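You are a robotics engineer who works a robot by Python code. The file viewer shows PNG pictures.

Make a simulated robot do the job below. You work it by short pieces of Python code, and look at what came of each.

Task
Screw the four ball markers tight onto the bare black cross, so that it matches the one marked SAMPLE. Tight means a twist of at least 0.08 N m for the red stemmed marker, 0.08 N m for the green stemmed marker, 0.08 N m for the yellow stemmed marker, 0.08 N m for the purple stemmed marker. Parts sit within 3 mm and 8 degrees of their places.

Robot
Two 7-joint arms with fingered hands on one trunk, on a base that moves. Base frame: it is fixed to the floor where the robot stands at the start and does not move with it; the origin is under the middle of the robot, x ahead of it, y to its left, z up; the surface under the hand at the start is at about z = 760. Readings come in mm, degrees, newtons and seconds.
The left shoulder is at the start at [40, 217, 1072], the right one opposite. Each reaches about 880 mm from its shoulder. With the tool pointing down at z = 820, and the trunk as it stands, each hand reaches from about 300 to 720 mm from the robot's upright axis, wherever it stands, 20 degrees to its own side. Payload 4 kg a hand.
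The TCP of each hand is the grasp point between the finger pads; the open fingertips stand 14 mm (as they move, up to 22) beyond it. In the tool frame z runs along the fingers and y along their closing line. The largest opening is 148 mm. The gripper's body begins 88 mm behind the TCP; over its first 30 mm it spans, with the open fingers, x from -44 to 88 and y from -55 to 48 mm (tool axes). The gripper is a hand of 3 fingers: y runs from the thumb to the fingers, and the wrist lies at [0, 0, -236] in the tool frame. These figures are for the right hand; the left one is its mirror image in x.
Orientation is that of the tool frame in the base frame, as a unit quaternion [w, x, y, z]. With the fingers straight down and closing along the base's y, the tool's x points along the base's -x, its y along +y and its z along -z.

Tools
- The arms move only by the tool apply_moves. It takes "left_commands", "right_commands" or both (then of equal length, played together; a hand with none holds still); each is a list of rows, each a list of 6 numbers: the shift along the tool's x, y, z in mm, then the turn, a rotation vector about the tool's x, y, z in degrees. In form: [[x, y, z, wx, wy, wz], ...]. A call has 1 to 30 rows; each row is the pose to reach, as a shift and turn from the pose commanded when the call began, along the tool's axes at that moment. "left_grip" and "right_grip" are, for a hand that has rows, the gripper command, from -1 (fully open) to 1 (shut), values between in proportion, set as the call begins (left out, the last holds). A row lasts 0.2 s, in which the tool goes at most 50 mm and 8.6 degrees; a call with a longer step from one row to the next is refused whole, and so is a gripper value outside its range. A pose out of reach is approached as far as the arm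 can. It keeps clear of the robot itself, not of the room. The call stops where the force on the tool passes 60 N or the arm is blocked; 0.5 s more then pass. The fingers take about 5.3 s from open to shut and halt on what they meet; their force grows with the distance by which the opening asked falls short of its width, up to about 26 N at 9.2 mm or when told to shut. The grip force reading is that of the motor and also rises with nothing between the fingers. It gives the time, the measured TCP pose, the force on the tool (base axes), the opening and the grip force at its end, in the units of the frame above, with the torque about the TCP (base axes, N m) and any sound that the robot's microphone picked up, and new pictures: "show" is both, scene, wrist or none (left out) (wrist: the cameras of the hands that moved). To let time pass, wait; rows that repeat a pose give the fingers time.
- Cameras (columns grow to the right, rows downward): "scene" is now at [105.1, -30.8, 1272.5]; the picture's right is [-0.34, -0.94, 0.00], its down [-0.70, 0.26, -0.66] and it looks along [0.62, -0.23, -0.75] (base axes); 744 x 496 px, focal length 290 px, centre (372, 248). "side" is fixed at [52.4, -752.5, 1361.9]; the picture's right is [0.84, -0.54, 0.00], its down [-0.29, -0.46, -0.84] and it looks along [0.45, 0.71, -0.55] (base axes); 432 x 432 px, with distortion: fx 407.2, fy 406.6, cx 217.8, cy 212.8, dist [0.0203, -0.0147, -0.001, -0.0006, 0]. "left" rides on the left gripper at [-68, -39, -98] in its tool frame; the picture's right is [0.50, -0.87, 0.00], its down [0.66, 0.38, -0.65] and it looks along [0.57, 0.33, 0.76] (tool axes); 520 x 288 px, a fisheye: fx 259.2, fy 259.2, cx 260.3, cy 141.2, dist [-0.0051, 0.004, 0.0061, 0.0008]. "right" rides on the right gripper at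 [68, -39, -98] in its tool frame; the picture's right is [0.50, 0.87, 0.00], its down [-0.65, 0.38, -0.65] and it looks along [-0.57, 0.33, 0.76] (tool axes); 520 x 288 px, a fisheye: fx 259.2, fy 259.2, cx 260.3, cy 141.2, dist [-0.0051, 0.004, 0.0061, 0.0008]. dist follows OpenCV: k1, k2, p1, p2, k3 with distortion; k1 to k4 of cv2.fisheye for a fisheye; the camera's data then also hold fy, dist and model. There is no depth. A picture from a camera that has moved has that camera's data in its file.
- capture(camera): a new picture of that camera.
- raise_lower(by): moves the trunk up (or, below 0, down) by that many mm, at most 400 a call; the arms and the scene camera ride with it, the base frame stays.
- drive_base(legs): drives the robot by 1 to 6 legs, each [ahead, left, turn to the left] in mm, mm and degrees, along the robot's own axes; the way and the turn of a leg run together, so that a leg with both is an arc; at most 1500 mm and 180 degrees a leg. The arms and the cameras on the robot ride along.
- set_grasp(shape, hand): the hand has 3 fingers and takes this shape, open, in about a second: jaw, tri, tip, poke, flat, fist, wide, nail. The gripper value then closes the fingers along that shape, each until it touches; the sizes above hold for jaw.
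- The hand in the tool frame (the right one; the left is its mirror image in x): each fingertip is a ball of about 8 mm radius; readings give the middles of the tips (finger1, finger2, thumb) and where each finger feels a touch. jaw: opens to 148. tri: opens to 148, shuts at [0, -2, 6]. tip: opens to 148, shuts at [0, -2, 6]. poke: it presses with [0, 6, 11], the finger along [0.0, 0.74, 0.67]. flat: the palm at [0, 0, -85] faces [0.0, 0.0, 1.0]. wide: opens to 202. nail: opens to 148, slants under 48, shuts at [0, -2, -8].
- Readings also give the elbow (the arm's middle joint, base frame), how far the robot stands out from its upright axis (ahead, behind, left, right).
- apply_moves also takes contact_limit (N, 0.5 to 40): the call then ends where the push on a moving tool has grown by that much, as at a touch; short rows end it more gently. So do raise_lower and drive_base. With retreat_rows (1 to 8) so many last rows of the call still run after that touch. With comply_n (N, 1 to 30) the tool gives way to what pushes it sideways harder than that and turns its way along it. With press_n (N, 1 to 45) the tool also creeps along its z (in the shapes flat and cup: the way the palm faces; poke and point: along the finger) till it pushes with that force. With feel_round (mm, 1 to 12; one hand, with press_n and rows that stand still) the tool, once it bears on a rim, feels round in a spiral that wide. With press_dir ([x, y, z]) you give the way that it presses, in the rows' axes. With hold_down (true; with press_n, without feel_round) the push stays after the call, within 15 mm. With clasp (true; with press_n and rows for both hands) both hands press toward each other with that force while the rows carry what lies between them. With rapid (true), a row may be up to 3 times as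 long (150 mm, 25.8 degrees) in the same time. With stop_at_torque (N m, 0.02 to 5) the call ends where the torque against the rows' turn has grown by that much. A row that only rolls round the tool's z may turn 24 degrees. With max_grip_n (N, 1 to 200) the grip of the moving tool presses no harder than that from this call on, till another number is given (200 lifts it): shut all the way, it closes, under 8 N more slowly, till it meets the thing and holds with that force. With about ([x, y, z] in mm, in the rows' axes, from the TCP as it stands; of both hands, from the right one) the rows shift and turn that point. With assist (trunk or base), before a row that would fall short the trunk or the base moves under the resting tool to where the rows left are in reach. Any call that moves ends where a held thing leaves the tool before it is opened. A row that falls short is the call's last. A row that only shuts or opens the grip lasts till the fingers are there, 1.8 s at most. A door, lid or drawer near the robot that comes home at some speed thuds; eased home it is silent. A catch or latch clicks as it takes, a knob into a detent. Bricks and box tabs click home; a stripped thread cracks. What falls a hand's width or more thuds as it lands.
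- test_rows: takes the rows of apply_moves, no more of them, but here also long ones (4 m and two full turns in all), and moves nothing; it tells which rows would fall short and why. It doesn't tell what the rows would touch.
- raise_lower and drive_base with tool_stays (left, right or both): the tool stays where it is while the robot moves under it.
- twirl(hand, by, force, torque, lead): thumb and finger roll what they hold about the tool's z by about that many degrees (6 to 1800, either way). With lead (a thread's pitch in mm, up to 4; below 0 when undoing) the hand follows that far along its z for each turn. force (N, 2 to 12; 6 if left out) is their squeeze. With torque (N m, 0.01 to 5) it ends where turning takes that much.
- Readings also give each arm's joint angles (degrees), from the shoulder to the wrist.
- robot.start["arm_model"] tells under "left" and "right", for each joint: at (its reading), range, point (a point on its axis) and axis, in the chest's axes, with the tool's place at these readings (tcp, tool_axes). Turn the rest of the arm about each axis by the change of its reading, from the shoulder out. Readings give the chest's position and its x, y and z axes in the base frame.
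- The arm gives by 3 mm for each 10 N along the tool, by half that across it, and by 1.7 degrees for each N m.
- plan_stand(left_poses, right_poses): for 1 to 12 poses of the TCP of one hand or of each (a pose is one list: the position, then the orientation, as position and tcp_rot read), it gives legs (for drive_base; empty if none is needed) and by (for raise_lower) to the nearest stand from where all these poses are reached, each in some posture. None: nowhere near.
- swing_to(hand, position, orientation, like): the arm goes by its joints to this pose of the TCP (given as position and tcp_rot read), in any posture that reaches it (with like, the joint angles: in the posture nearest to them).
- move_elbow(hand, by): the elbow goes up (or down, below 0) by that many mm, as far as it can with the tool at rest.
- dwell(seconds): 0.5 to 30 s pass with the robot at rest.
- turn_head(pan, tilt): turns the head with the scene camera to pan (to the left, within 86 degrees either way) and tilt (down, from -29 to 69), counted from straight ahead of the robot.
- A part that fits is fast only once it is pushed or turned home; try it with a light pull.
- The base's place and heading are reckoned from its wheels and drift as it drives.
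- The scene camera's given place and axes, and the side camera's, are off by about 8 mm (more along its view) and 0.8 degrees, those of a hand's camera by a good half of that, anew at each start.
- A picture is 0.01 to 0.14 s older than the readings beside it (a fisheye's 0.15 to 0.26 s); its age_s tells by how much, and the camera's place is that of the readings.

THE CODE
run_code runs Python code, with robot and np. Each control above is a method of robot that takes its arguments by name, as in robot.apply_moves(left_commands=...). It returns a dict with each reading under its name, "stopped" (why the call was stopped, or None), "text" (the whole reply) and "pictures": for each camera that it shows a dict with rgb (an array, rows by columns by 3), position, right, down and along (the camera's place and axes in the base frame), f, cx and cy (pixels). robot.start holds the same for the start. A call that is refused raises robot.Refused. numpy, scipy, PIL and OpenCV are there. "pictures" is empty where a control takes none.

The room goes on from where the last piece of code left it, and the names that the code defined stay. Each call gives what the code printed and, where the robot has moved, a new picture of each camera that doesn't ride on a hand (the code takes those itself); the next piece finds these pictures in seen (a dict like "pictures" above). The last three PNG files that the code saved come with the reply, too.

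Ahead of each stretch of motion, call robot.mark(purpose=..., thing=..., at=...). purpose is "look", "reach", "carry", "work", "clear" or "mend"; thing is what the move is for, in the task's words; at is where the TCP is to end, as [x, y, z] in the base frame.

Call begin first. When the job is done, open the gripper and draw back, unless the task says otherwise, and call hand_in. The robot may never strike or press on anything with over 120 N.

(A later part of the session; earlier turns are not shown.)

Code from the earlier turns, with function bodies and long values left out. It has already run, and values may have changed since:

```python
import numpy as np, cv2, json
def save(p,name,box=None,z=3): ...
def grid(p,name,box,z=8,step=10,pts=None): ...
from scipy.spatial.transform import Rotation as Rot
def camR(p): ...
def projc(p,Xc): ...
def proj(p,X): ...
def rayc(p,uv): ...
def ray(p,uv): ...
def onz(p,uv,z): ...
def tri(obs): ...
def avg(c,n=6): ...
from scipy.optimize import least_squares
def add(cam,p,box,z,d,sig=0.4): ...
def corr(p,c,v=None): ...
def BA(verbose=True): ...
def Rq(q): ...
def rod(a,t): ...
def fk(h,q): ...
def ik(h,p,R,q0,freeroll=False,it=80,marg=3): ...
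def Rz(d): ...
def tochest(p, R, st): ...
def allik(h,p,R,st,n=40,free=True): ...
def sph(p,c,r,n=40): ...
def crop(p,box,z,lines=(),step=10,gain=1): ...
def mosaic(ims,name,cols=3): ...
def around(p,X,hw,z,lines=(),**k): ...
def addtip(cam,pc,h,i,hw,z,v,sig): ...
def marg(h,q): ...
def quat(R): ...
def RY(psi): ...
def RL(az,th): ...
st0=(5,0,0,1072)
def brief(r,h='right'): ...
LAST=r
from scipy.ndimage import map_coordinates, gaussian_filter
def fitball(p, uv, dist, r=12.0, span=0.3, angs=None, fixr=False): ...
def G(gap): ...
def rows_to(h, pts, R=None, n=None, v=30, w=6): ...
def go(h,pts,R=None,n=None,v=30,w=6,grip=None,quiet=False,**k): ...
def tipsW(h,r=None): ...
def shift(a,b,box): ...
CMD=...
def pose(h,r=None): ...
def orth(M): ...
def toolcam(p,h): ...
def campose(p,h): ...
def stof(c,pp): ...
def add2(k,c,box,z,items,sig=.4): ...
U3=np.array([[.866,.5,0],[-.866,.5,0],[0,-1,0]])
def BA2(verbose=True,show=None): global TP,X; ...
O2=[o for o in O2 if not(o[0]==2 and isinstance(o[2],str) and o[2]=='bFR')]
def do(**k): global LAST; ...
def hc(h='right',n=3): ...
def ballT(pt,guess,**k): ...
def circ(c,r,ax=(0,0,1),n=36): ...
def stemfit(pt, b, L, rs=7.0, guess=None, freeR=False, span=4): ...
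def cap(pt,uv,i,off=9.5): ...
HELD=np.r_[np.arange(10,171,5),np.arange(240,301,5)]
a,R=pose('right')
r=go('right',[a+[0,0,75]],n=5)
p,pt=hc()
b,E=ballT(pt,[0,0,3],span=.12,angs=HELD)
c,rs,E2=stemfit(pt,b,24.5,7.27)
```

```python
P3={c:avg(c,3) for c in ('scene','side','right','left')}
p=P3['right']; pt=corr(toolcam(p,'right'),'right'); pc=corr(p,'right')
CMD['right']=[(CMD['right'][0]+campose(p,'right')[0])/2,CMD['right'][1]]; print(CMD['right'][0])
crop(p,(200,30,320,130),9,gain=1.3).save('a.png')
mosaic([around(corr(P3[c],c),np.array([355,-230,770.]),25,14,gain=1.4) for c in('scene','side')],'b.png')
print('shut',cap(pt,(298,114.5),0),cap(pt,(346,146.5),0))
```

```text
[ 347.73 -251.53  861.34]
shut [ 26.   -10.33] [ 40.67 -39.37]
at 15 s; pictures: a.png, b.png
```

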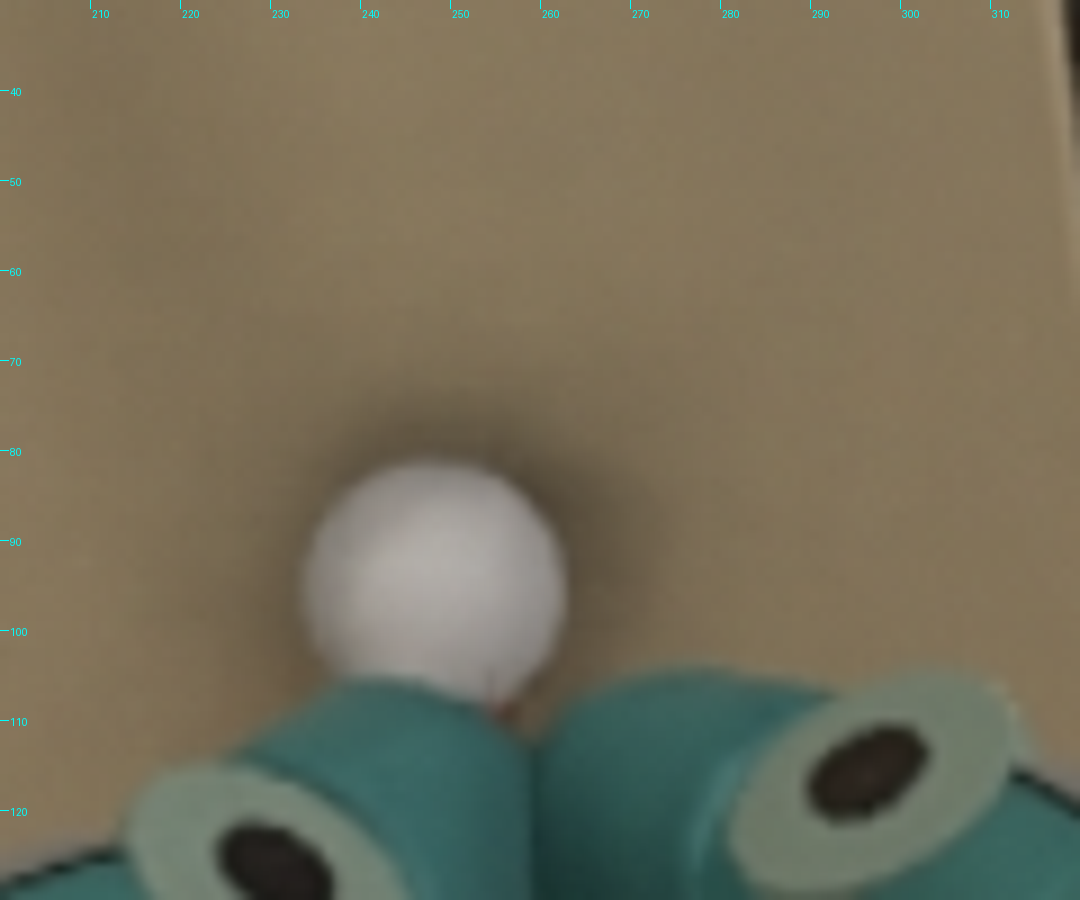

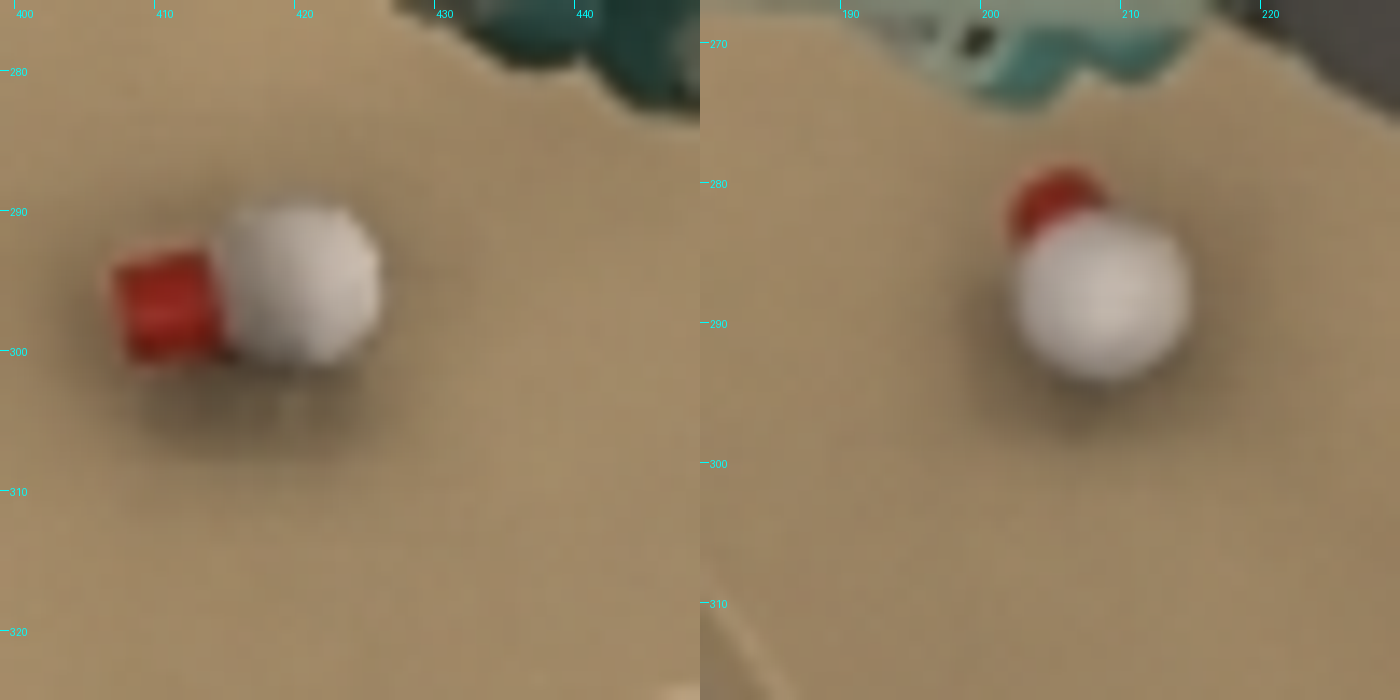

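```python
sc=corr(P3['scene'],'scene'); sd_=corr(P3['side'],'side')
u0=np.round(proj(sc,np.array([355,-230,770.]))[0])-25; u1=np.round(proj(sd_,np.array([355,-230,770.]))[0])-25
ub=u0+np.array([298,285])/14; uf=u0+np.array([120,316])/14
B=tri([(sc,ub),(sd_,u1+np.array([403,297])/14)]); print(B,onz(sc,ub,772),onz(pc,(248.3,95.5),772))
F=onz(sc,uf,766.3); B=onz(sc,ub,772); d=F-B; phi=np.degrees(np.arctan2(d[1],d[0])); print(F,d,np.linalg.norm(d),phi)
q=np.array(LAST['left_joint angles'])
seq=[(B+[0,0,100],-5),(B+[0,0,7],-5),(B+[15,5,19],20),(B+[30,10,20],45),(B+[40,15,14],71)]
for pp,th in seq:
    q,e=ik('left',*tochest(pp,RL(phi,th),st0),q,it=200); print(q.round(0),round(e,1),(fk('left',q)[2][3:6]+[5,0,1072]).round(0).tolist())
def rel(h,pp,R):
    a,R0=pose(h); return [float(x) for x in np.r_[R0.T@(np.array(pp)-a),np.degrees(Rot.from_matrix(R0.T@R).as_rotvec())]]
print(robot.test_rows(left_commands=[rel('left',pp,RL(phi,th)) for pp,th in seq],right_commands=[rel('right',[380,-430,885],RY(45))]*5)['text'])
```

```text
[ 365.28 -226.99  772.29] [ 365.12 -227.01  772.  ] [ 363.77 -226.59  772.  ]
[ 372.4  -203.05  766.3 ] [ 7.28 23.96 -5.7 ] 25.68290170310217 73.10636655539818
[  85.  -20.  -77.   77. -144.  129.  -48.] 73.4 [[374.0, 65.0, 1053.0], [396.0, -24.0, 1070.0], [379.0, -207.0, 1114.0]]
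[  86.  -20.  -98.   73. -119.  103.  -33.] 88.0 [[373.0, 65.0, 1044.0], [398.0, -25.0, 1031.0], [386.0, -212.0, 1006.0]]
[  79.   -8.  -89.   86. -121.   86.  -39.] 0.0 [[392.0, 134.0, 1008.0], [416.0, 43.0, 1006.0], [404.0, -145.0, 1012.0]]
[  65.    4.  -77.   90. -114.   70.  -49.] 0.0 [[375.0, 211.0, 923.0], [416.0, 126.0, 925.0], [444.0, -58.0, 959.0]]
[ 48.   7. -65.  83. -93.  61. -78.] 0.0 [[323.0, 237.0, 839.0], [384.0, 167.0, 832.0], [470.0, 1.0, 863.0]]
left hand would fall short: row 1, 2 (row 1: joint 2 at its end (1 is at the shoulder); short by 12.0 mm and 1.0 degrees; another posture of the arm reaches the last pose; with assist the robot looks for a place from which the rows are in reach)
left fingertips at the last pose, as now bent (base frame): [[474.0, -225.0, 746.0], [338.0, -184.0, 747.0], [394.0, -243.0, 863.0]]
right fingertips at the last pose, as now bent (base frame): [[372.0, -431.0, 879.0], [381.0, -422.0, 878.0], [384.0, -434.0, 878.0]]
at 15 s; pictures: scene, side
```

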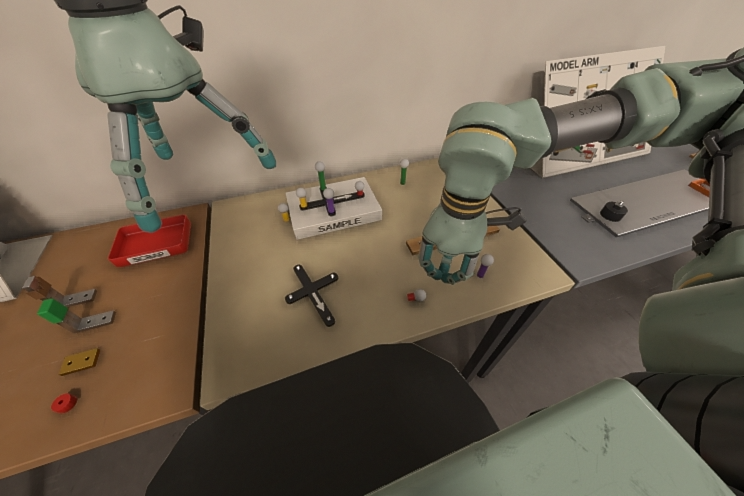

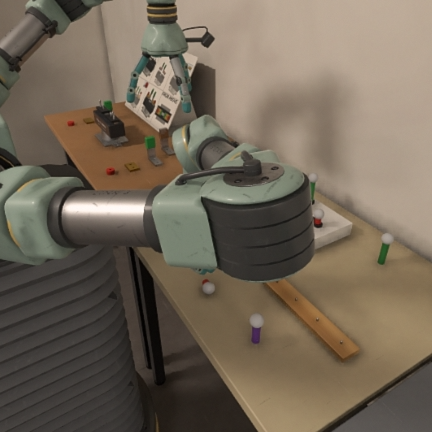

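```python
def coldist(P,st=st0):
    c=Rz(-st[2])@(np.array(P)-[st[0],st[1],0]); d=np.maximum(np.abs(c[:2])-[146,82],0); h=np.linalg.norm(d)-84; return np.hypot(max(h,0),max(c[2]-(st[3]-120),0))
def track(h,seq,q,st,show=True,sub=8):
    a,R=pose(h); q=np.array(q,float)
    for pp,R2 in seq:
        rv=Rot.from_matrix(R2@R.T).as_rotvec()
        for t in np.arange(1,sub+1)/sub:
            q,e=ik(h,*tochest(a+(np.array(pp)-a)*t,Rot.from_rotvec(rv*t).as_matrix()@R,st),q,it=60,marg=0)
        a,R=np.array(pp,float),R2
        W=fk(h,q)[2]@Rz(st[2]).T+[st[0],st[1],st[3]]
        if show: print('  ',q.round(0),round(e,1),'elbow',W[3].round(0),'fa',W[4].round(0),'wrist',W[5].round(0),'col',round(coldist(W[5],st)))
    return q
qr=LAST['right_joint angles']
for roll in (0,120):
  for C,az in [((520,-180),185),((450,-200),205),((430,-190),220)]:
    print(roll,C,az); C=np.r_[C,772.]; Q=Rz(-roll)
    track('right',[(B+[0,0,7],RL(phi,-5)@Q),(C+[0,0,12],RL(az,-5)@Q),(C+[0,0,18],RL(az,33)@Q),(C+[0,0,14],RL(az,71)@Q)],qr,st0)
```

```text
0 (520, -180) 185
   [  92.   56. -106.  132. -125.   87.  158.] 0.0 elbow [ 267. -504. 1074.] fa [ 316. -427. 1052.] wrist [ 359. -247. 1014.] col 192
   [ 100.   30. -117.   89. -101.   85.   24.] 0.1 elbow [ 368. -375. 1117.] fa [ 440. -322. 1089.] wrist [ 540. -178. 1019.] col 324
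   [  99.   41. -121.  124. -156.   74.   73.] 0.0 elbow [ 331. -437. 1106.] fa [ 371. -362. 1066.] wrist [ 392. -191.  988.] col 184
   [ 117.    5. -147.  124. -164.   83.  118.] 150.4 elbow [ 377. -232. 1220.] fa [ 393. -181. 1143.] wrist [367. -87. 981.] col 135
0 (450, -200) 205
   [  92.   56. -106.  132. -125.   87.  158.] 0.0 elbow [ 267. -504. 1074.] fa [ 316. -427. 1052.] wrist [ 359. -247. 1014.] col 192
   [ 104.   37. -121.  108. -105.   81.   18.] 0.1 elbow [ 344. -413. 1134.] fa [ 403. -349. 1099.] wrist [ 469. -191. 1019.] col 261
   [  97.   57. -120.  136. -156.   65.   53.] 0.0 elbow [ 264. -506. 1086.] fa [ 305. -431. 1049.] wrist [ 334. -254.  988.] col 171
   [ -10.   13.    9.  136. -158.   69.  -38.] 0.0 elbow [   8. -305.  719.] fa [  97. -307.  750.] wrist [ 248. -294.  863.] col 149
0 (430, -190) 220
   [  92.   56. -106.  132. -125.   87.  158.] 0.0 elbow [ 267. -504. 1074.] fa [ 316. -427. 1052.] wrist [ 359. -247. 1014.] col 192
   [ 106.   35. -123.  113. -107.   80.    9.] 0.2 elbow [ 346. -407. 1142.] fa [ 398. -338. 1104.] wrist [ 446. -177. 1019.] col 235
   [  96.   61. -118.  136. -146.   56.   36.] 0.0 elbow [ 244. -521. 1081.] fa [ 291. -447. 1046.] wrist [ 332. -273.  988.] col 182
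   [  -2.   62.  -29.  132. -164.   24.   22.] 0.0 elbow [  62. -530.  886.] fa [ 137. -477.  865.] wrist [ 259. -333.  863.] col 190
120 (520, -180) 185
   [ 103.   54. -121.  132. -120.   76.   44.] 0.0 elbow [ 276. -494. 1114.] fa [ 322. -420. 1079.] wrist [ 359. -247. 1014.] col 192
   [ 105.   28. -126.   89.  -92.   77.  -95.] 0.1 elbow [ 370. -362. 1142.] fa [ 442. -313. 1107.] wrist [ 540. -178. 1019.] col 324
   [ 106.   37. -131.  124. -154.   67.  -38.] 0.0 elbow [ 338. -419. 1140.] fa [ 376. -350. 1089.] wrist [ 392. -191.  988.] col 184
   [ 117.    5. -147.  124. -164.   83.   -2.] 150.4 elbow [ 377. -233. 1220.] fa [ 393. -181. 1143.] wrist [367. -87. 981.] col 135
120 (450, -200) 205
   [ 103.   54. -121.  132. -120.   76.   44.] 0.0 elbow [ 276. -494. 1114.] fa [ 322. -420. 1079.] wrist [ 359. -247. 1014.] col 192
   [ 110.   33. -131.  108.  -98.   72. -101.] 0.1 elbow [ 346. -396. 1164.] fa [ 405. -337. 1120.] wrist [ 469. -191. 1019.] col 261
   [ 105.   54. -130.  136. -157.   60.  -59.] 0.0 elbow [ 273. -496. 1115.] fa [ 312. -423. 1069.] wrist [ 334. -254.  988.] col 171
   [ -10.   13.    9.  136. -158.   69. -158.] 0.0 elbow [   8. -305.  719.] fa [  97. -307.  750.] wrist [ 248. -294.  863.] col 149
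120 (430, -190) 220
   [ 103.   54. -121.  132. -120.   76.   44.] 0.0 elbow [ 276. -494. 1114.] fa [ 322. -420. 1079.] wrist [ 359. -247. 1014.] col 192
   [ 111.   32. -132.  113. -100.   70. -108.] 0.2 elbow [ 348. -388. 1173.] fa [ 399. -325. 1126.] wrist [ 446. -177. 1019.] col 235
   [ 104.   58. -129.  136. -148.   50.  -77.] 0.0 elbow [ 253. -512. 1108.] fa [ 297. -442. 1065.] wrist [ 332. -273.  988.] col 182
   [  -2.   62.  -29.  132. -164.   24.  -98.] 0.0 elbow [  62. -530.  886.] fa [ 137. -477.  865.] wrist [ 259. -333.  863.] col 190
at 15 s; pictures: none, as the robot has not moved
```

```python
for roll,C,az in [(0,(430,-150),240),(0,(450,-160),260),(0,(470,-170),280),(120,(385,-200),315),(120,(365,-227),340),(120,(365,-227),10),(120,(365,-227),40),(120,(365,-227),73)]:
    print(roll,C,az); C=np.r_[C,772.]; Q=Rz(-roll); mid=(phi+az)/2 if (roll==0 or az<180) else (phi+az-360)/2
    track('right',[(B+[0,0,7],RL(phi,-5)@Q),((B+C)/2+[0,0,12],RL(mid,-5)@Q),(C+[0,0,12],RL(az,-5)@Q),(C+[0,0,18],RL(az,33)@Q),(C+[0,0,14],RL(az,71)@Q)],qr,st0)
```

```text
0 (430, -150) 240
   [  92.   56. -106.  132. -125.   87.  158.] 0.0 elbow [ 267. -504. 1074.] fa [ 316. -427. 1052.] wrist [ 359. -247. 1014.] col 192
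   [ 101.   43. -116.  120. -111.   82.   74.] 0.2 elbow [ 325. -443. 1115.] fa [ 374. -369. 1083.] wrist [ 416. -197. 1019.] col 216
   [ 106.   28. -123.  113. -106.   78.   -3.] 0.0 elbow [ 366. -367. 1150.] fa [ 410. -295. 1109.] wrist [ 440. -132. 1019.] col 220
   [  95.   56. -116.  129. -126.   47.    9.] 0.0 elbow [ 266. -505. 1081.] fa [ 317. -434. 1047.] wrist [ 366. -261.  988.] col 199
   [  52.   69.  -90.  122. -144.   -3.   24.] 0.0 elbow [ 166. -547.  978.] fa [ 228. -494.  931.] wrist [ 319. -343.  863.] col 226
0 (450, -160) 260
   [  92.   56. -106.  132. -125.   87.  158.] 0.0 elbow [ 267. -504. 1074.] fa [ 316. -427. 1052.] wrist [ 359. -247. 1014.] col 192
   [ 102.   42. -117.  118. -109.   82.   62.] 0.0 elbow [ 328. -439. 1119.] fa [ 379. -368. 1087.] wrist [ 427. -198. 1019.] col 226
   [ 107.   28. -125.  110. -106.   76.  -26.] 0.0 elbow [ 365. -367. 1156.] fa [ 413. -298. 1114.] wrist [ 454. -140. 1019.] col 234
   [  94.   55. -113.  115.  -93.   48.  -41.] 0.0 elbow [ 272. -500. 1079.] fa [ 339. -442. 1047.] wrist [ 428. -286.  988.] col 262
   [  54.   63.  -81.  102.  -38.   42. -108.] 0.0 elbow [ 198. -528.  965.] fa [ 277. -497.  926.] wrist [ 411. -379.  863.] col 311
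0 (470, -170) 280
   [  92.   56. -106.  132. -125.   87.  158.] 0.0 elbow [ 267. -504. 1074.] fa [ 316. -427. 1052.] wrist [ 359. -247. 1014.] col 192
   [ 102.   41. -119.  115. -108.   82.   50.] 0.0 elbow [ 330. -435. 1124.] fa [ 384. -366. 1090.] wrist [ 438. -200. 1019.] col 236
   [ 108.   28. -127.  108. -105.   74.  -48.] 0.0 elbow [ 363. -368. 1159.] fa [ 416. -303. 1117.] wrist [ 466. -150. 1019.] col 248
   [  93.   50. -111.   99.  -76.   62.  -83.] 0.0 elbow [ 298. -476. 1078.] fa [ 376. -432. 1048.] wrist [ 492. -296.  988.] col 321
   [  68.   52.  -94.   78.  -43.   78. -130.] 0.0 elbow [ 272. -483.  977.] fa [ 356. -472.  938.] wrist [ 509. -389.  863.] col 388
120 (385, -200) 315
   [ 103.   54. -121.  132. -120.   76.   44.] 0.0 elbow [ 276. -494. 1114.] fa [ 322. -420. 1079.] wrist [ 359. -247. 1014.] col 192
   [  97.   51. -112.  134. -128.   87.  105.] 0.3 elbow [ 293. -481. 1094.] fa [ 333. -400. 1067.] wrist [ 355. -219. 1019.] col 175
   [  90.   46. -102.  130. -133.  101.  159.] 0.1 elbow [ 318. -456. 1068.] fa [ 355. -371. 1049.] wrist [ 370. -185. 1019.] col 172
   [ 80.  53. -93. 104. -93.  95. 123.] 0.0 elbow [ 283. -488. 1032.] fa [ 360. -438. 1015.] wrist [ 476. -291.  988.] col 304
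   [ 70.  45. -95.  71. -73. 120.  82.] 0.0 elbow [ 304. -451.  974.] fa [ 389. -439.  936.] wrist [ 542. -358.  863.] col 395
120 (365, -227) 340
   [ 103.   54. -121.  132. -120.   76.   44.] 0.0 elbow [ 276. -494. 1114.] fa [ 322. -420. 1079.] wrist [ 359. -247. 1014.] col 192
   [  99.   54. -114.  135. -127.   85.   91.] 0.2 elbow [ 277. -495. 1098.] fa [ 319. -416. 1070.] wrist [ 347. -236. 1019.] col 178
   [  93.   52. -107.  136. -133.   95.  136.] 0.1 elbow [ 288. -486. 1080.] fa [ 326. -404. 1057.] wrist [ 346. -220. 1019.] col 168
   [  90.   48. -106.  102.  -94.  103.   96.] 0.0 elbow [ 305. -469. 1065.] fa [ 379. -418. 1039.] wrist [ 486. -271.  988.] col 302
   [  82.   33. -121.   64.  -84.  140.   47.] 0.0 elbow [ 357. -391. 1015.] fa [ 438. -380.  969.] wrist [ 574. -303.  863.] col 394
120 (365, -227) 10
   [ 103.   54. -121.  132. -120.   76.   44.] 0.0 elbow [ 276. -494. 1114.] fa [ 322. -420. 1079.] wrist [ 359. -247. 1014.] col 192
   [ 101.   54. -117.  135. -125.   82.   76.] 0.1 elbow [ 275. -496. 1104.] fa [ 319. -419. 1074.] wrist [ 350. -241. 1019.] col 183
   [  97.   54. -112.  136. -130.   88.  108.] 0.1 elbow [ 280. -492. 1092.] fa [ 321. -412. 1066.] wrist [ 345. -231. 1019.] col 174
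   [  97.   37. -117.  102.  -97.  107.   72.] 0.0 elbow [ 346. -416. 1098.] fa [ 411. -358. 1063.] wrist [ 491. -205.  988.] col 280
   [  90.   14. -143.   62.  -92.  146.   20.] 0.1 elbow [ 400. -286. 1048.] fa [ 475. -265.  997.] wrist [ 584. -188.  863.] col 362
120 (365, -227) 40
   [ 103.   54. -121.  132. -120.   76.   44.] 0.0 elbow [ 276. -494. 1114.] fa [ 322. -420. 1079.] wrist [ 359. -247. 1014.] col 192
   [ 102.   54. -119.  134. -122.   79.   61.] 0.0 elbow [ 274. -496. 1110.] fa [ 319. -420. 1078.] wrist [ 354. -244. 1019.] col 188
   [ 100.   54. -116.  135. -125.   82.   78.] 0.0 elbow [ 275. -496. 1104.] fa [ 319. -418. 1074.] wrist [ 349. -240. 1019.] col 182
   [ 102.   28. -125.  107. -103.  106.   55.] 0.0 elbow [ 370. -367. 1128.] fa [ 420. -301. 1084.] wrist [ 463. -145.  988.] col 237
   [  93.    3. -147.   74. -100.  139.   16.] 0.0 elbow [ 408. -218. 1072.] fa [ 468. -179. 1011.] wrist [536. -84. 863.] col 301
120 (365, -227) 73
   [ 103.   54. -121.  132. -120.   76.   44.] 0.0 elbow [ 276. -494. 1114.] fa [ 322. -420. 1079.] wrist [ 359. -247. 1014.] col 192
   [ 104.   54. -121.  133. -119.   77.   43.] 0.0 elbow [ 275. -494. 1117.] fa [ 321. -420. 1083.] wrist [ 359. -247. 1019.] col 193
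   [ 104.   54. -121.  133. -119.   77.   43.] 0.3 elbow [ 275. -494. 1117.] fa [ 321. -420. 1083.] wrist [ 359. -247. 1019.] col 193
   [ 106.   21. -130.  119. -113.  102.   43.] 0.0 elbow [ 380. -327. 1155.] fa [ 408. -256. 1101.] wrist [ 402. -104.  988.] col 172
   [  97.   -5. -147.   94. -110.  127.   25.] 0.0 elbow [ 403. -166. 1096.] fa [ 432. -115. 1023.] wrist [430. -14. 863.] col 195
at 15 s; pictures: none, as the robot has not moved
```

```python
Q=Rz(-120); Rp=RL(phi,-5)@Q
print(robot.test_rows(right_commands=[rel('right',B+[0,0,7],Rp),rel('right',B+[10,5,18],RL(phi-5,33)@Q),rel('right',B+[20,10,14],RL(phi-10,71)@Q)])['text'])
robot.mark(purpose='mend',thing='red stemmed marker',at=[365,-227,779])
aL,RL0=pose('left')
r=do(right_commands=rows_to('right',[B-Rp[:,2]*37],Rp,n=11),right_grip=G(38),left_commands=rows_to('left',[aL+[0,70,0]],None,n=11),left_grip=1); brief(r)
p,pt=hc(); b,E=ballT(pt,[0,0,37],span=.3); print(b)
crop(pt,(170,40,350,190),7,[E]+[sph(pt,np.array(t),8) for t in r['right_fingertips']],gain=1.3).save('a.png')
```

```text
every row is in reach
right fingertips at the last pose, as now bent (base frame): [[381.0, -223.0, 791.0], [376.0, -218.0, 780.0], [388.0, -224.0, 780.0]]
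t 19.1 stopped None
  right position [363.9, -228.0, 807.4]
  right tcp_rot [-0.041, 0.783, -0.621, -0.016]
  right wrist_force [-0.4, -0.1, 0.6]
  right ft_torque [-0.03, 0.0, -0.03]
  right finger_gap 37.7
  right grip_force 0.1
  right fingertips [[23.5, 13.5, 5.9], [-23.4, 13.0, 6.3], [0.0, -28.0, 5.8]]
  right joint angles [107.8, 54.8, -118.6, 134.2, -115.8, 80.4, 41.3]
   {"left joints allow a turn about the tool's z of": [100.0, -260.0], "right joints allow a turn about the tool's z of": [140.0, -220.0], 'robot x, y, heading': [5.4, 2.1, 0.1], 'chest position': [4.5, -1.5, 1069.4]}
[ 1.2  -1.09 34.79]
at 19 s; pictures: scene, side, a.png
```

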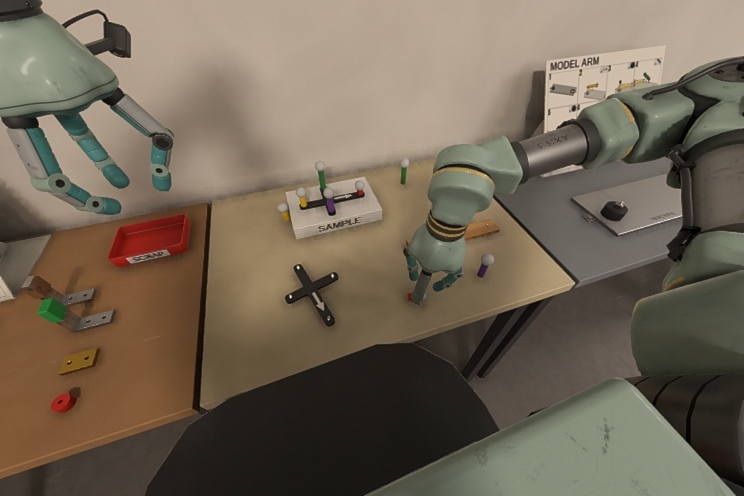

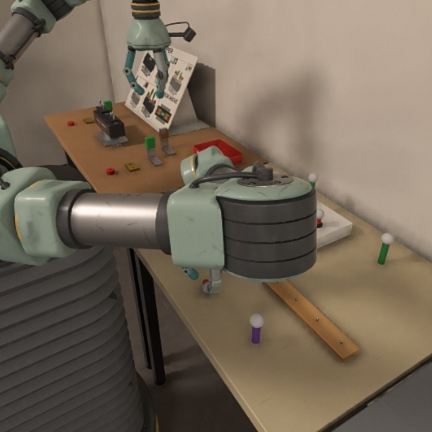

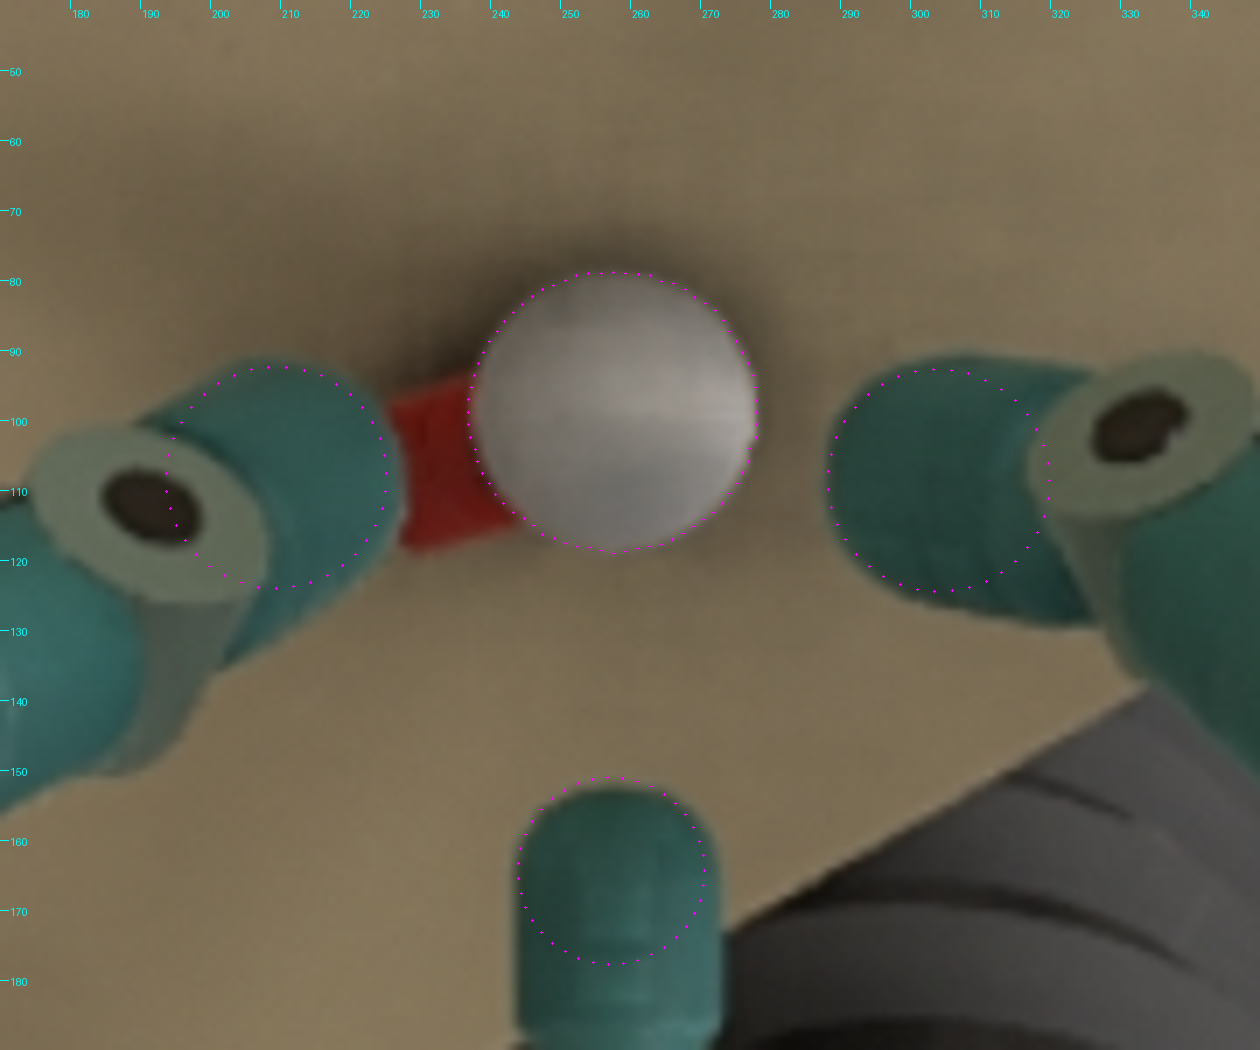

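```python
a,R=pose('right')
ed=[np.array([170,40])+np.array(u)/7 for u in [(388,402),(474,372),(408,552),(517,526)]]
def axw(az,el=-13.2): return np.array([np.cos(np.radians(az))*np.cos(np.radians(el)),np.sin(np.radians(az))*np.cos(np.radians(el)),np.sin(np.radians(el))])
def f(x):
    ax=R.T@axw(x[0]); out=[]
    for u in ed:
        n=np.cross(ray(pt,u),ax); n/=np.linalg.norm(n); out.append(abs(n@(b-pt['position']))-x[1])
    return out
so=least_squares(f,[73,7]); print(so.x,so.fun); phi=so.x[0]
Bw=a+R@np.array([.9,-.9,35.3]); Rp=RL(phi,-5)@Q
r=go('right',[Bw-Rp[:,2]*22,Bw-Rp[:,2]*7.5],Rp,n=5,grip=G(32))
p,pt=hc(); b,E=ballT(pt,[0,0,7],span=.15); print(b)
b2,E=ballT(pt,[0,0,7],span=.15,angs=HELD); print(b2)
crop(pt,(170,60,350,190),7,[E]+[sph(pt,np.array(t),8) for t in r['right_fingertips']],gain=1.3).save('a.png')
```

```text
[73.24  7.29] [-0.04 -0.02 -0.16  0.23]
t 21.9 stopped None
  right position [366.3, -227.4, 781.2]
  right tcp_rot [-0.04, 0.783, -0.621, -0.017]
  right wrist_force [0.7, 0.3, 0.1]
  right ft_torque [0.01, 0.01, 0.0]
  right finger_gap 32.6
  right grip_force 0.1
  right fingertips [[19.8, 11.8, 6.7], [-20.1, 12.4, 6.3], [-0.2, -24.2, 6.4]]
  right joint angles [103.6, 54.0, -119.5, 133.1, -119.6, 78.1, 43.2]
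   {"right joints allow a turn about the tool's z of": [140.0, -220.0], 'robot x, y, heading': [5.4, 2.1, 0.1], 'chest position': [4.6, -1.5, 1069.4]}
[-0.62  0.65 10.09]
[-0.63  0.69 10.13]
at 22 s; pictures: scene, side, a.png
```

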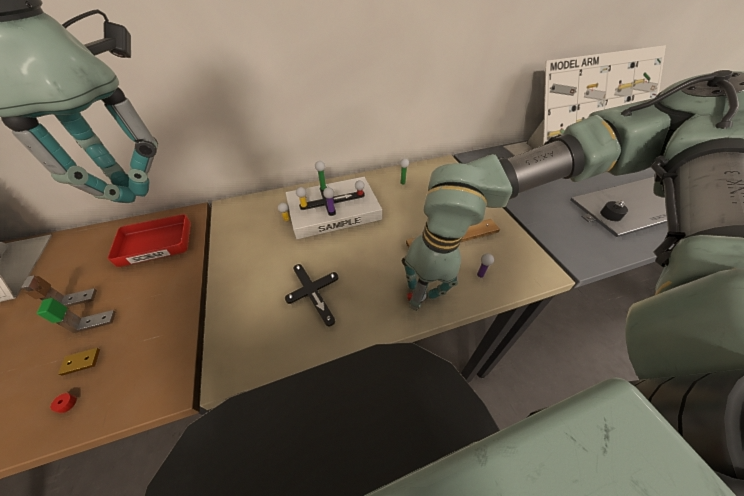

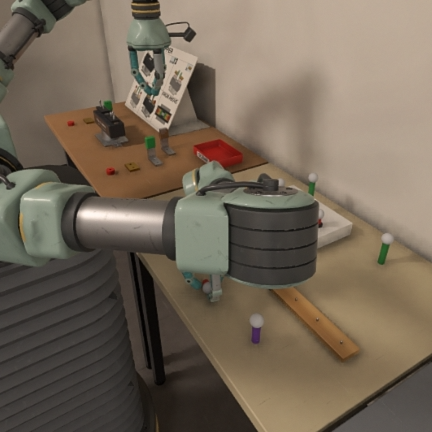

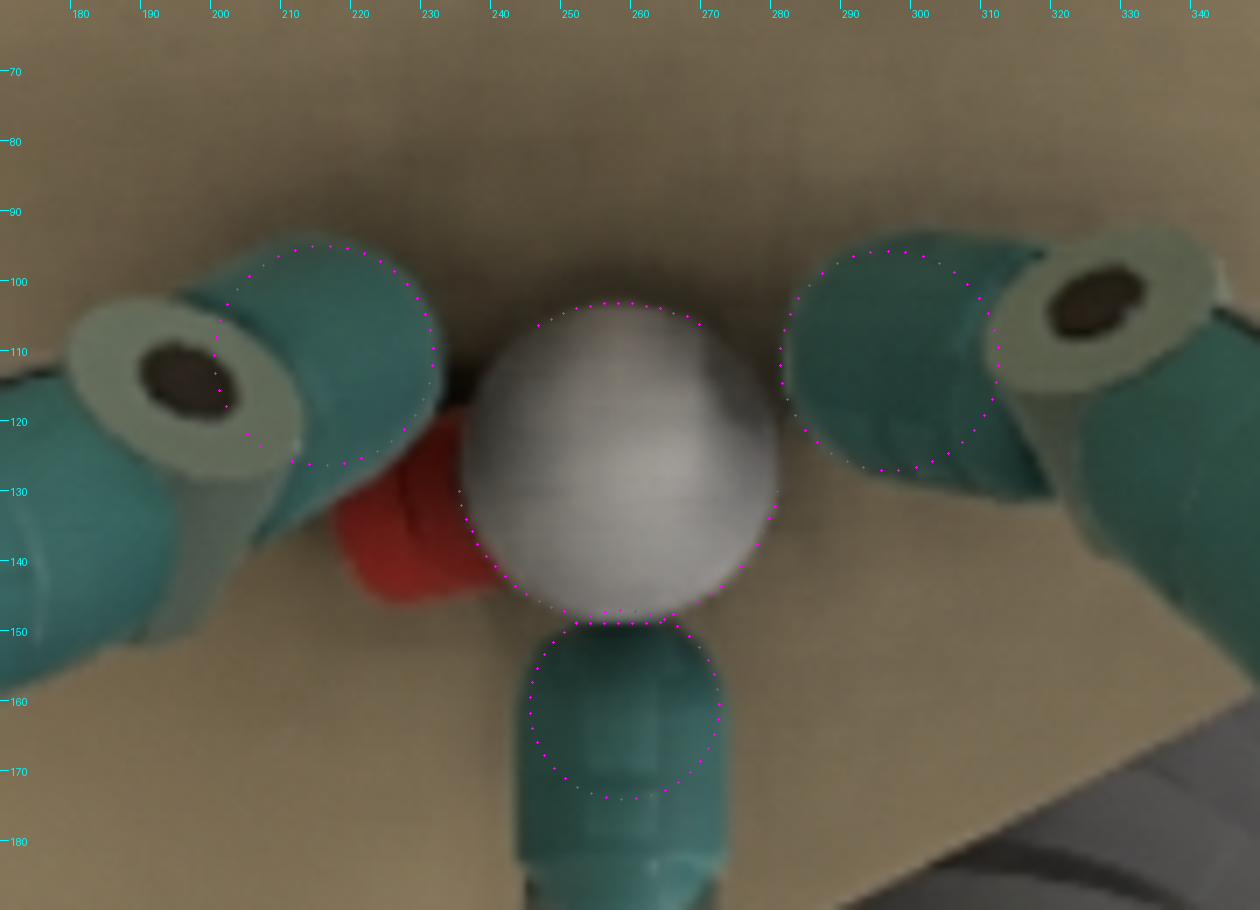

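```python
def axz(pt,b):
    o=pt['position'];d=b-o;t=-(o[:2]@d[:2])/(d[:2]@d[:2]);return o+d*t
r=do(right_commands=[[-.3,.45,2.2,0,0,0]]); 
p,pt=hc(); b,E=ballT(pt,[0,0,7],span=.15,angs=HELD); print(r['time_s'],b,axz(pt,b),r['right_wrist_force'])
r=do(right_commands=[[0]*6],right_grip=G(20),max_grip_n=2); brief(r)
for i in range(3):
    p,pt=hc(n=1); b,E=ballT(pt,[0,0,7],span=.15,angs=HELD); print(b,axz(pt,b))
crop(pt,(170,60,350,190),7,[E]+[proj(pt,np.array(r['right_touch']))] if r.get('right_touch') and all(t is not None for t in r['right_touch']) else [E],gain=1.3).save('a.png')
```

```text
22.4 [-0.09  0.02  7.17] [-0.01 -0.02  7.05] [0.0, 0.8, 0.0]
t 23.4 stopped None
  right position [364.0, -228.8, 778.4]
  right tcp_rot [-0.042, 0.783, -0.621, -0.016]
  right wrist_force [0.6, -0.3, 0.5]
  right ft_torque [0.0, 0.01, -0.01]
  right finger_gap 24.0
  right grip_force 1.8
  right fingertips [[16.2, 10.0, 5.8], [-16.3, 8.6, 5.7], [-0.1, -20.4, 4.7]]
  right joint angles [103.2, 54.0, -119.6, 133.2, -120.1, 77.9, 43.6]
   {'left_mean force': [-0.01, 0.09, 0.07], 'right_mean force': [0.11, -0.09, -0.04], 'right_touch': [[9.9, 5.6, 6.0], [-10.9, 6.0, 5.3], [-0.1, -13.2, 5.6]], "right joints allow a turn about the tool's z of": [170.0, -220.0], 'robot x, y, heading': [5.4, 2.1, 0.1], 'chest position': [4.6, -1.5, 1069.4]}
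[-0.55 -0.35  5.46] [-0.27 -0.5   5.07]
[-0.47 -0.39  5.35] [-0.27 -0.5   5.06]
[-0.58 -0.34  5.48] [-0.28 -0.51  5.04]
at 23 s; pictures: scene, side, a.png
```

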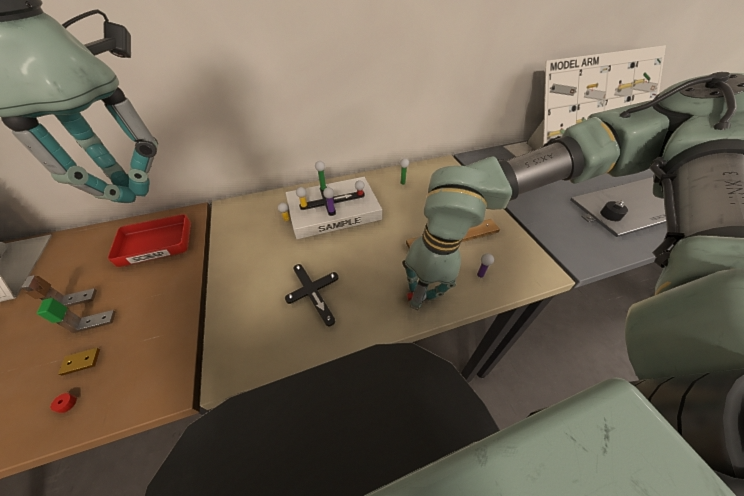

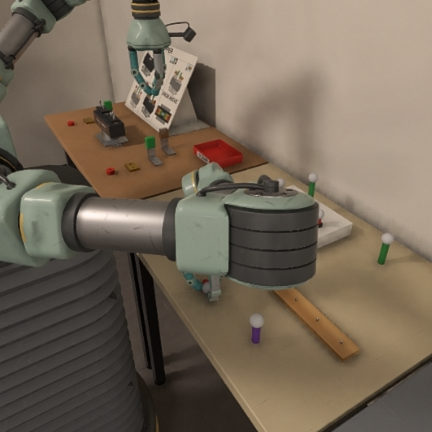

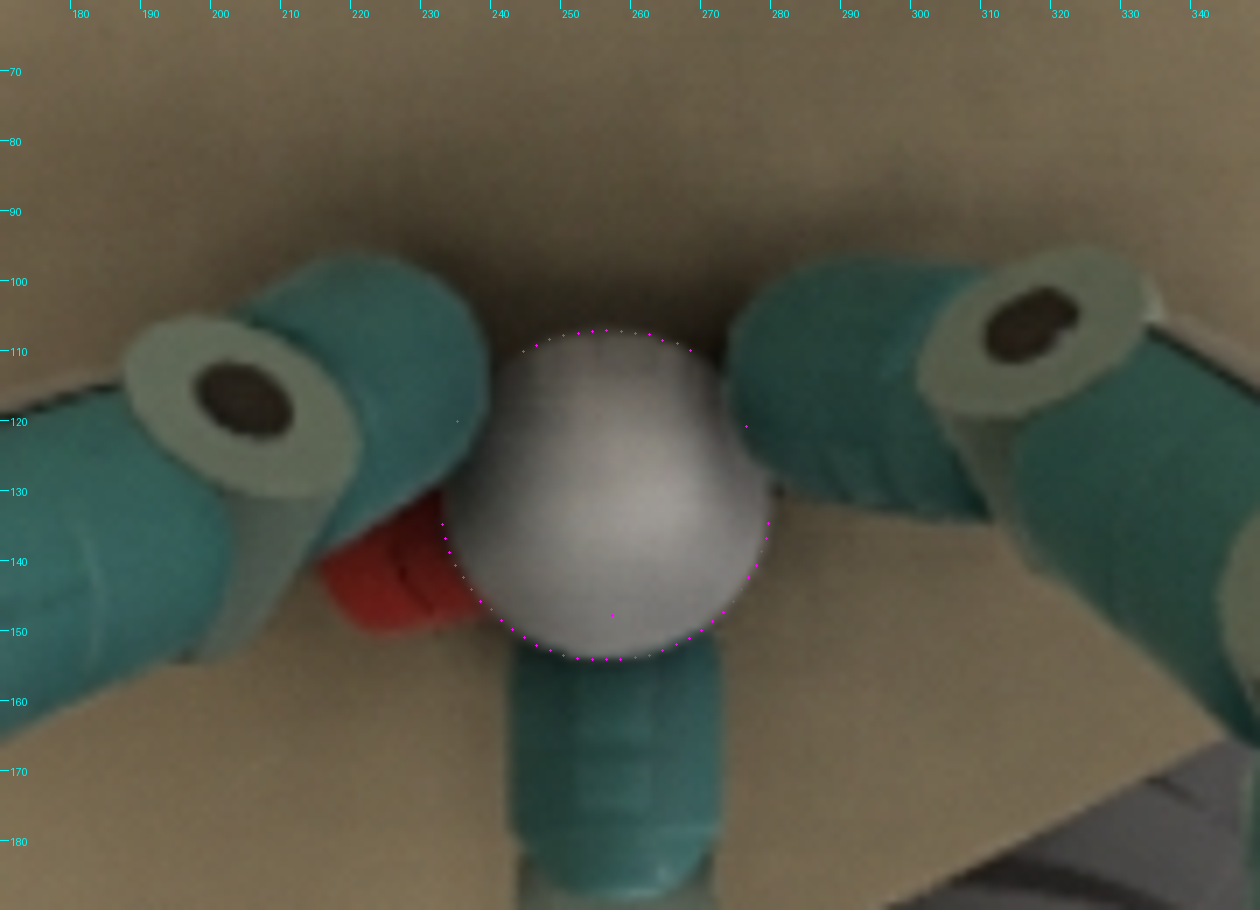

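```python
a,R=pose('right'); bt=np.array([-.4,-.4,5.3]); Bw=a+R@bt; print(Bw)
rows=[]; es=np.array([.085,.19,.295,.40,.505,.61,.715,.82,.92,.985,1.])
for e in es:
    be=np.radians(76.6*(1-e)); hreq=24.7*np.cos(be)+7.2*np.sin(be)
    hh=hreq+(3 if e<.9 else 1.5 if e<.95 else .7 if e<1 else .3)
    R2=RL(phi-10*e,-5+76.6*e)@Q; c=Bw+np.array([22*e,10*e,hh-14.2])
    rows.append(rel('right',c-R2@bt,R2))
r=do(right_commands=rows); brief(r); print(r['right_elbow'])
p,pt=hc(n=1); b,E=ballT(pt,[0,0,5],span=.2,angs=HELD); print(b,axz(pt,b))
a,R=pose('right'); dn=R.T@[0,0,-1]
crop(pt,(170,60,350,190),7,[E,proj(pt,circ(b+24.7*dn,7.2,dn))],gain=1.3).save('a.png')
S={c:corr(avg(c,1),c) for c in('scene','side')}
mosaic([around(S[c],a,35,10,gain=1.4) for c in S],'b.png')
```

```text
[ 365.95 -227.15  773.72]
t 26.9 stopped None
  right position [388.9, -213.1, 786.5]
  right tcp_rot [0.56, 0.589, -0.557, 0.171]
  right wrist_force [0.0, 0.6, 2.1]
  right ft_torque [-0.01, 0.01, -0.06]
  right finger_gap 24.3
  right grip_force 1.8
  right fingertips [[17.0, 9.9, 6.5], [-15.9, 10.2, 6.5], [0.1, -19.3, 4.9]]
  right joint angles [95.6, -5.1, -146.4, 80.8, -111.4, 137.0, 13.6]
   {'right_touch': [[11.5, 5.6, 5.9], [-10.8, 6.1, 4.9], [1.1, -11.7, 5.5]], "right joints allow a turn about the tool's z of": [170.0, -180.0], 'robot x, y, heading': [5.4, 2.1, 0.1], 'chest position': [4.6, 0.8, 1069.7]}
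[401.1, -168.9, 1083.3]
[-0.76  0.26  5.88] [-0.07 -0.12  4.88]
at 27 s; pictures: scene, side, a.png, b.png
```

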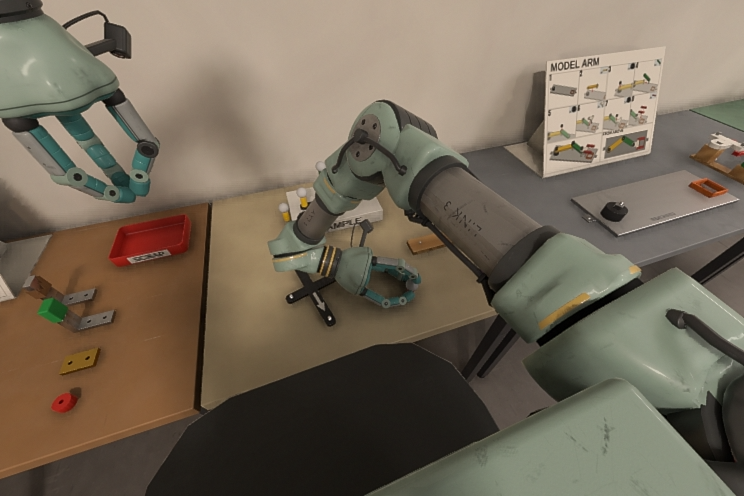

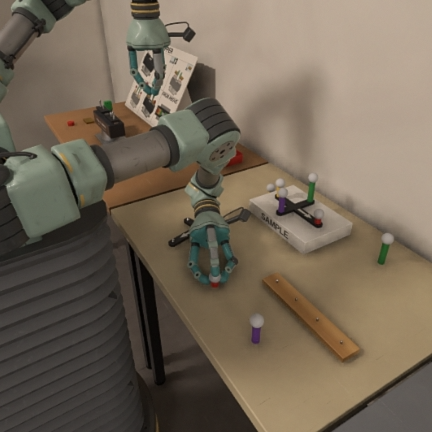

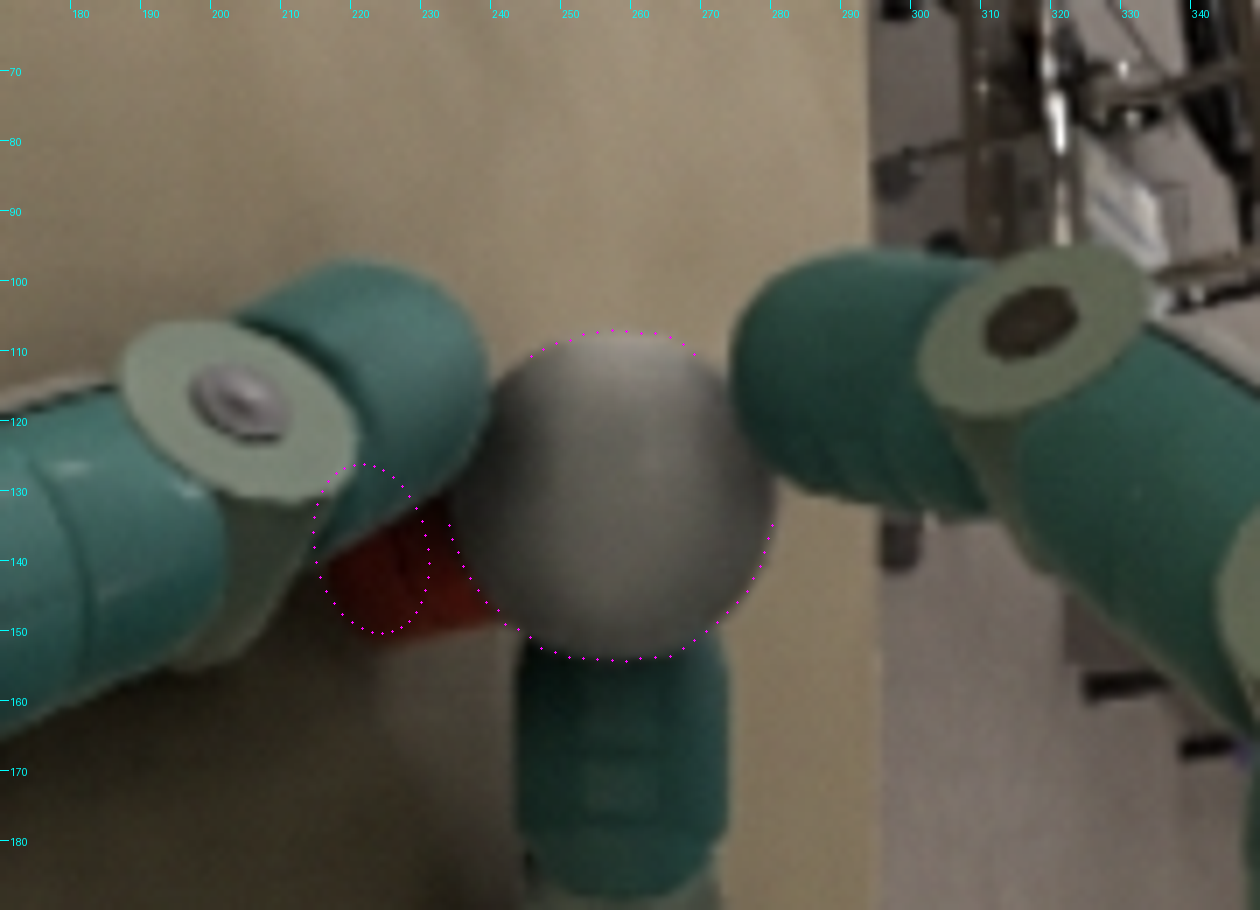

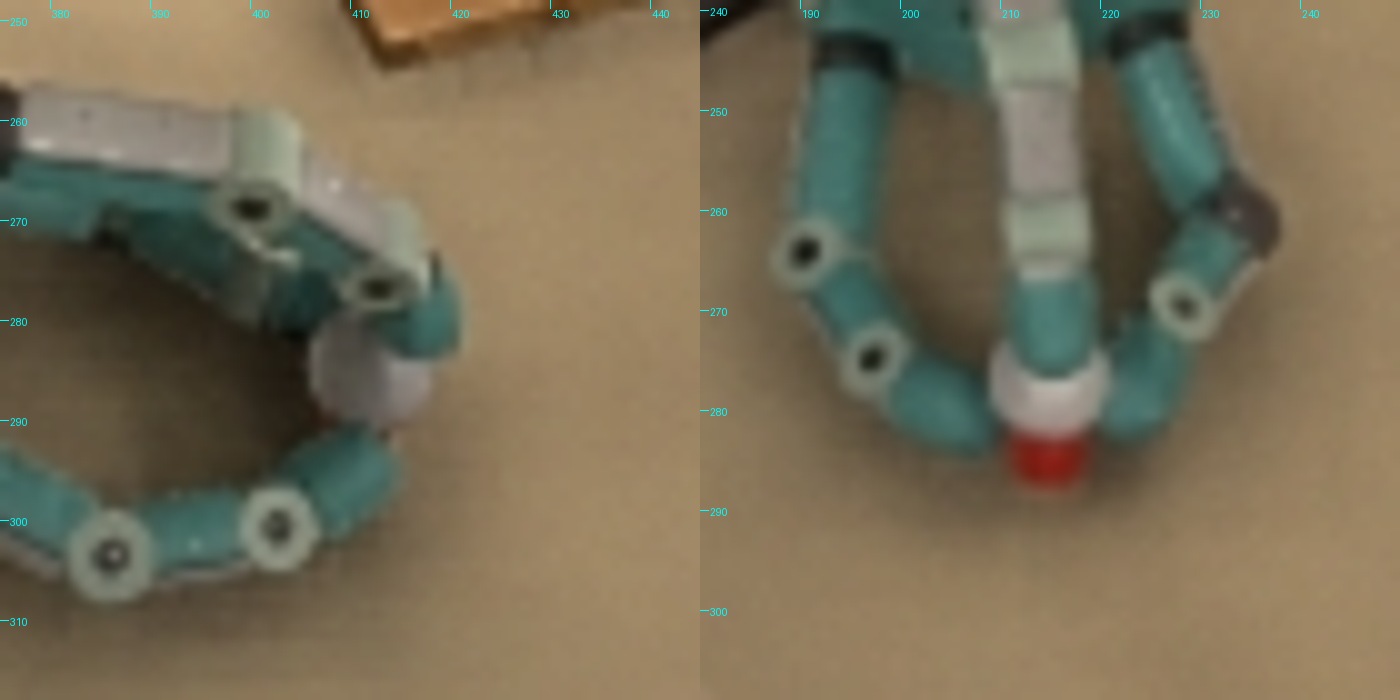

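```python
a,R=pose('right'); Bw=a+R@np.array([-.4,0,5.4]); up=R.T@[0,0,1.]
r=do(right_commands=[list(up*1.)+[0,0,0]]*2,right_grip=G(34)); print(r['right_finger_gap'],r['right_wrist_force'],r['stopped'],r.get('right_touch'))
assert r['right_finger_gap']>31
a,R=pose('right')
rows=[[0,0,-5,0,0,0],[0,0,-15,0,0,0]]
R2=RY(45); rv=Rot.from_matrix(R2@R.T).as_rotvec(); print(np.degrees(np.linalg.norm(rv)))
n=14
for i in range(1,n+1):
    t=i/n; e=.5*t+.5*(3*t*t-2*t**3); Ri=Rot.from_rotvec(rv*e).as_matrix()@R
    dist=min(20+10*i,45); rows.append(rel('right',Bw+[0,0,1]-Ri[:,2]*dist,Ri))
r=do(right_commands=rows,right_grip=G(34)); brief(r); print(r['right_elbow'])
p,pt=hc(); b,E=ballT(pt,[0,0,46],span=.3); c,rs,E2=stemfit(pt,b,24.5,7.27); print(b,axz(pt,b),c)
crop(pt,(170,40,350,190),7,[E,E2],gain=1.3).save('a.png')
```

```text
33.7 [-0.4, -0.4, 0.6] None None
84.492996622851
t 32.5 stopped None
  right position [387.3, -218.2, 829.5]
  right tcp_rot [-0.001, -0.382, 0.924, -0.001]
  right wrist_force [0.4, 0.2, 0.7]
  right ft_torque [-0.01, -0.04, 0.04]
  right finger_gap 34.2
  right grip_force 0.0
  right fingertips [[22.0, 11.6, 5.9], [-22.2, 11.7, 5.9], [0.1, -24.5, 5.9]]
  right joint angles [94.2, 50.8, -96.4, 128.4, -122.6, 104.0, 90.0]
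   {"right joints allow a turn about the tool's z of": [110.0, -270.0], 'robot x, y, heading': [5.4, 2.1, 0.1], 'chest position': [5.3, -1.3, 1071.4]}
[295.1, -481.4, 1084.6]
[-2.65  1.52 45.41] [ 0.02  0.04 40.29] [-2.92  1.62 69.91]
at 32 s; pictures: scene, side, a.png
```

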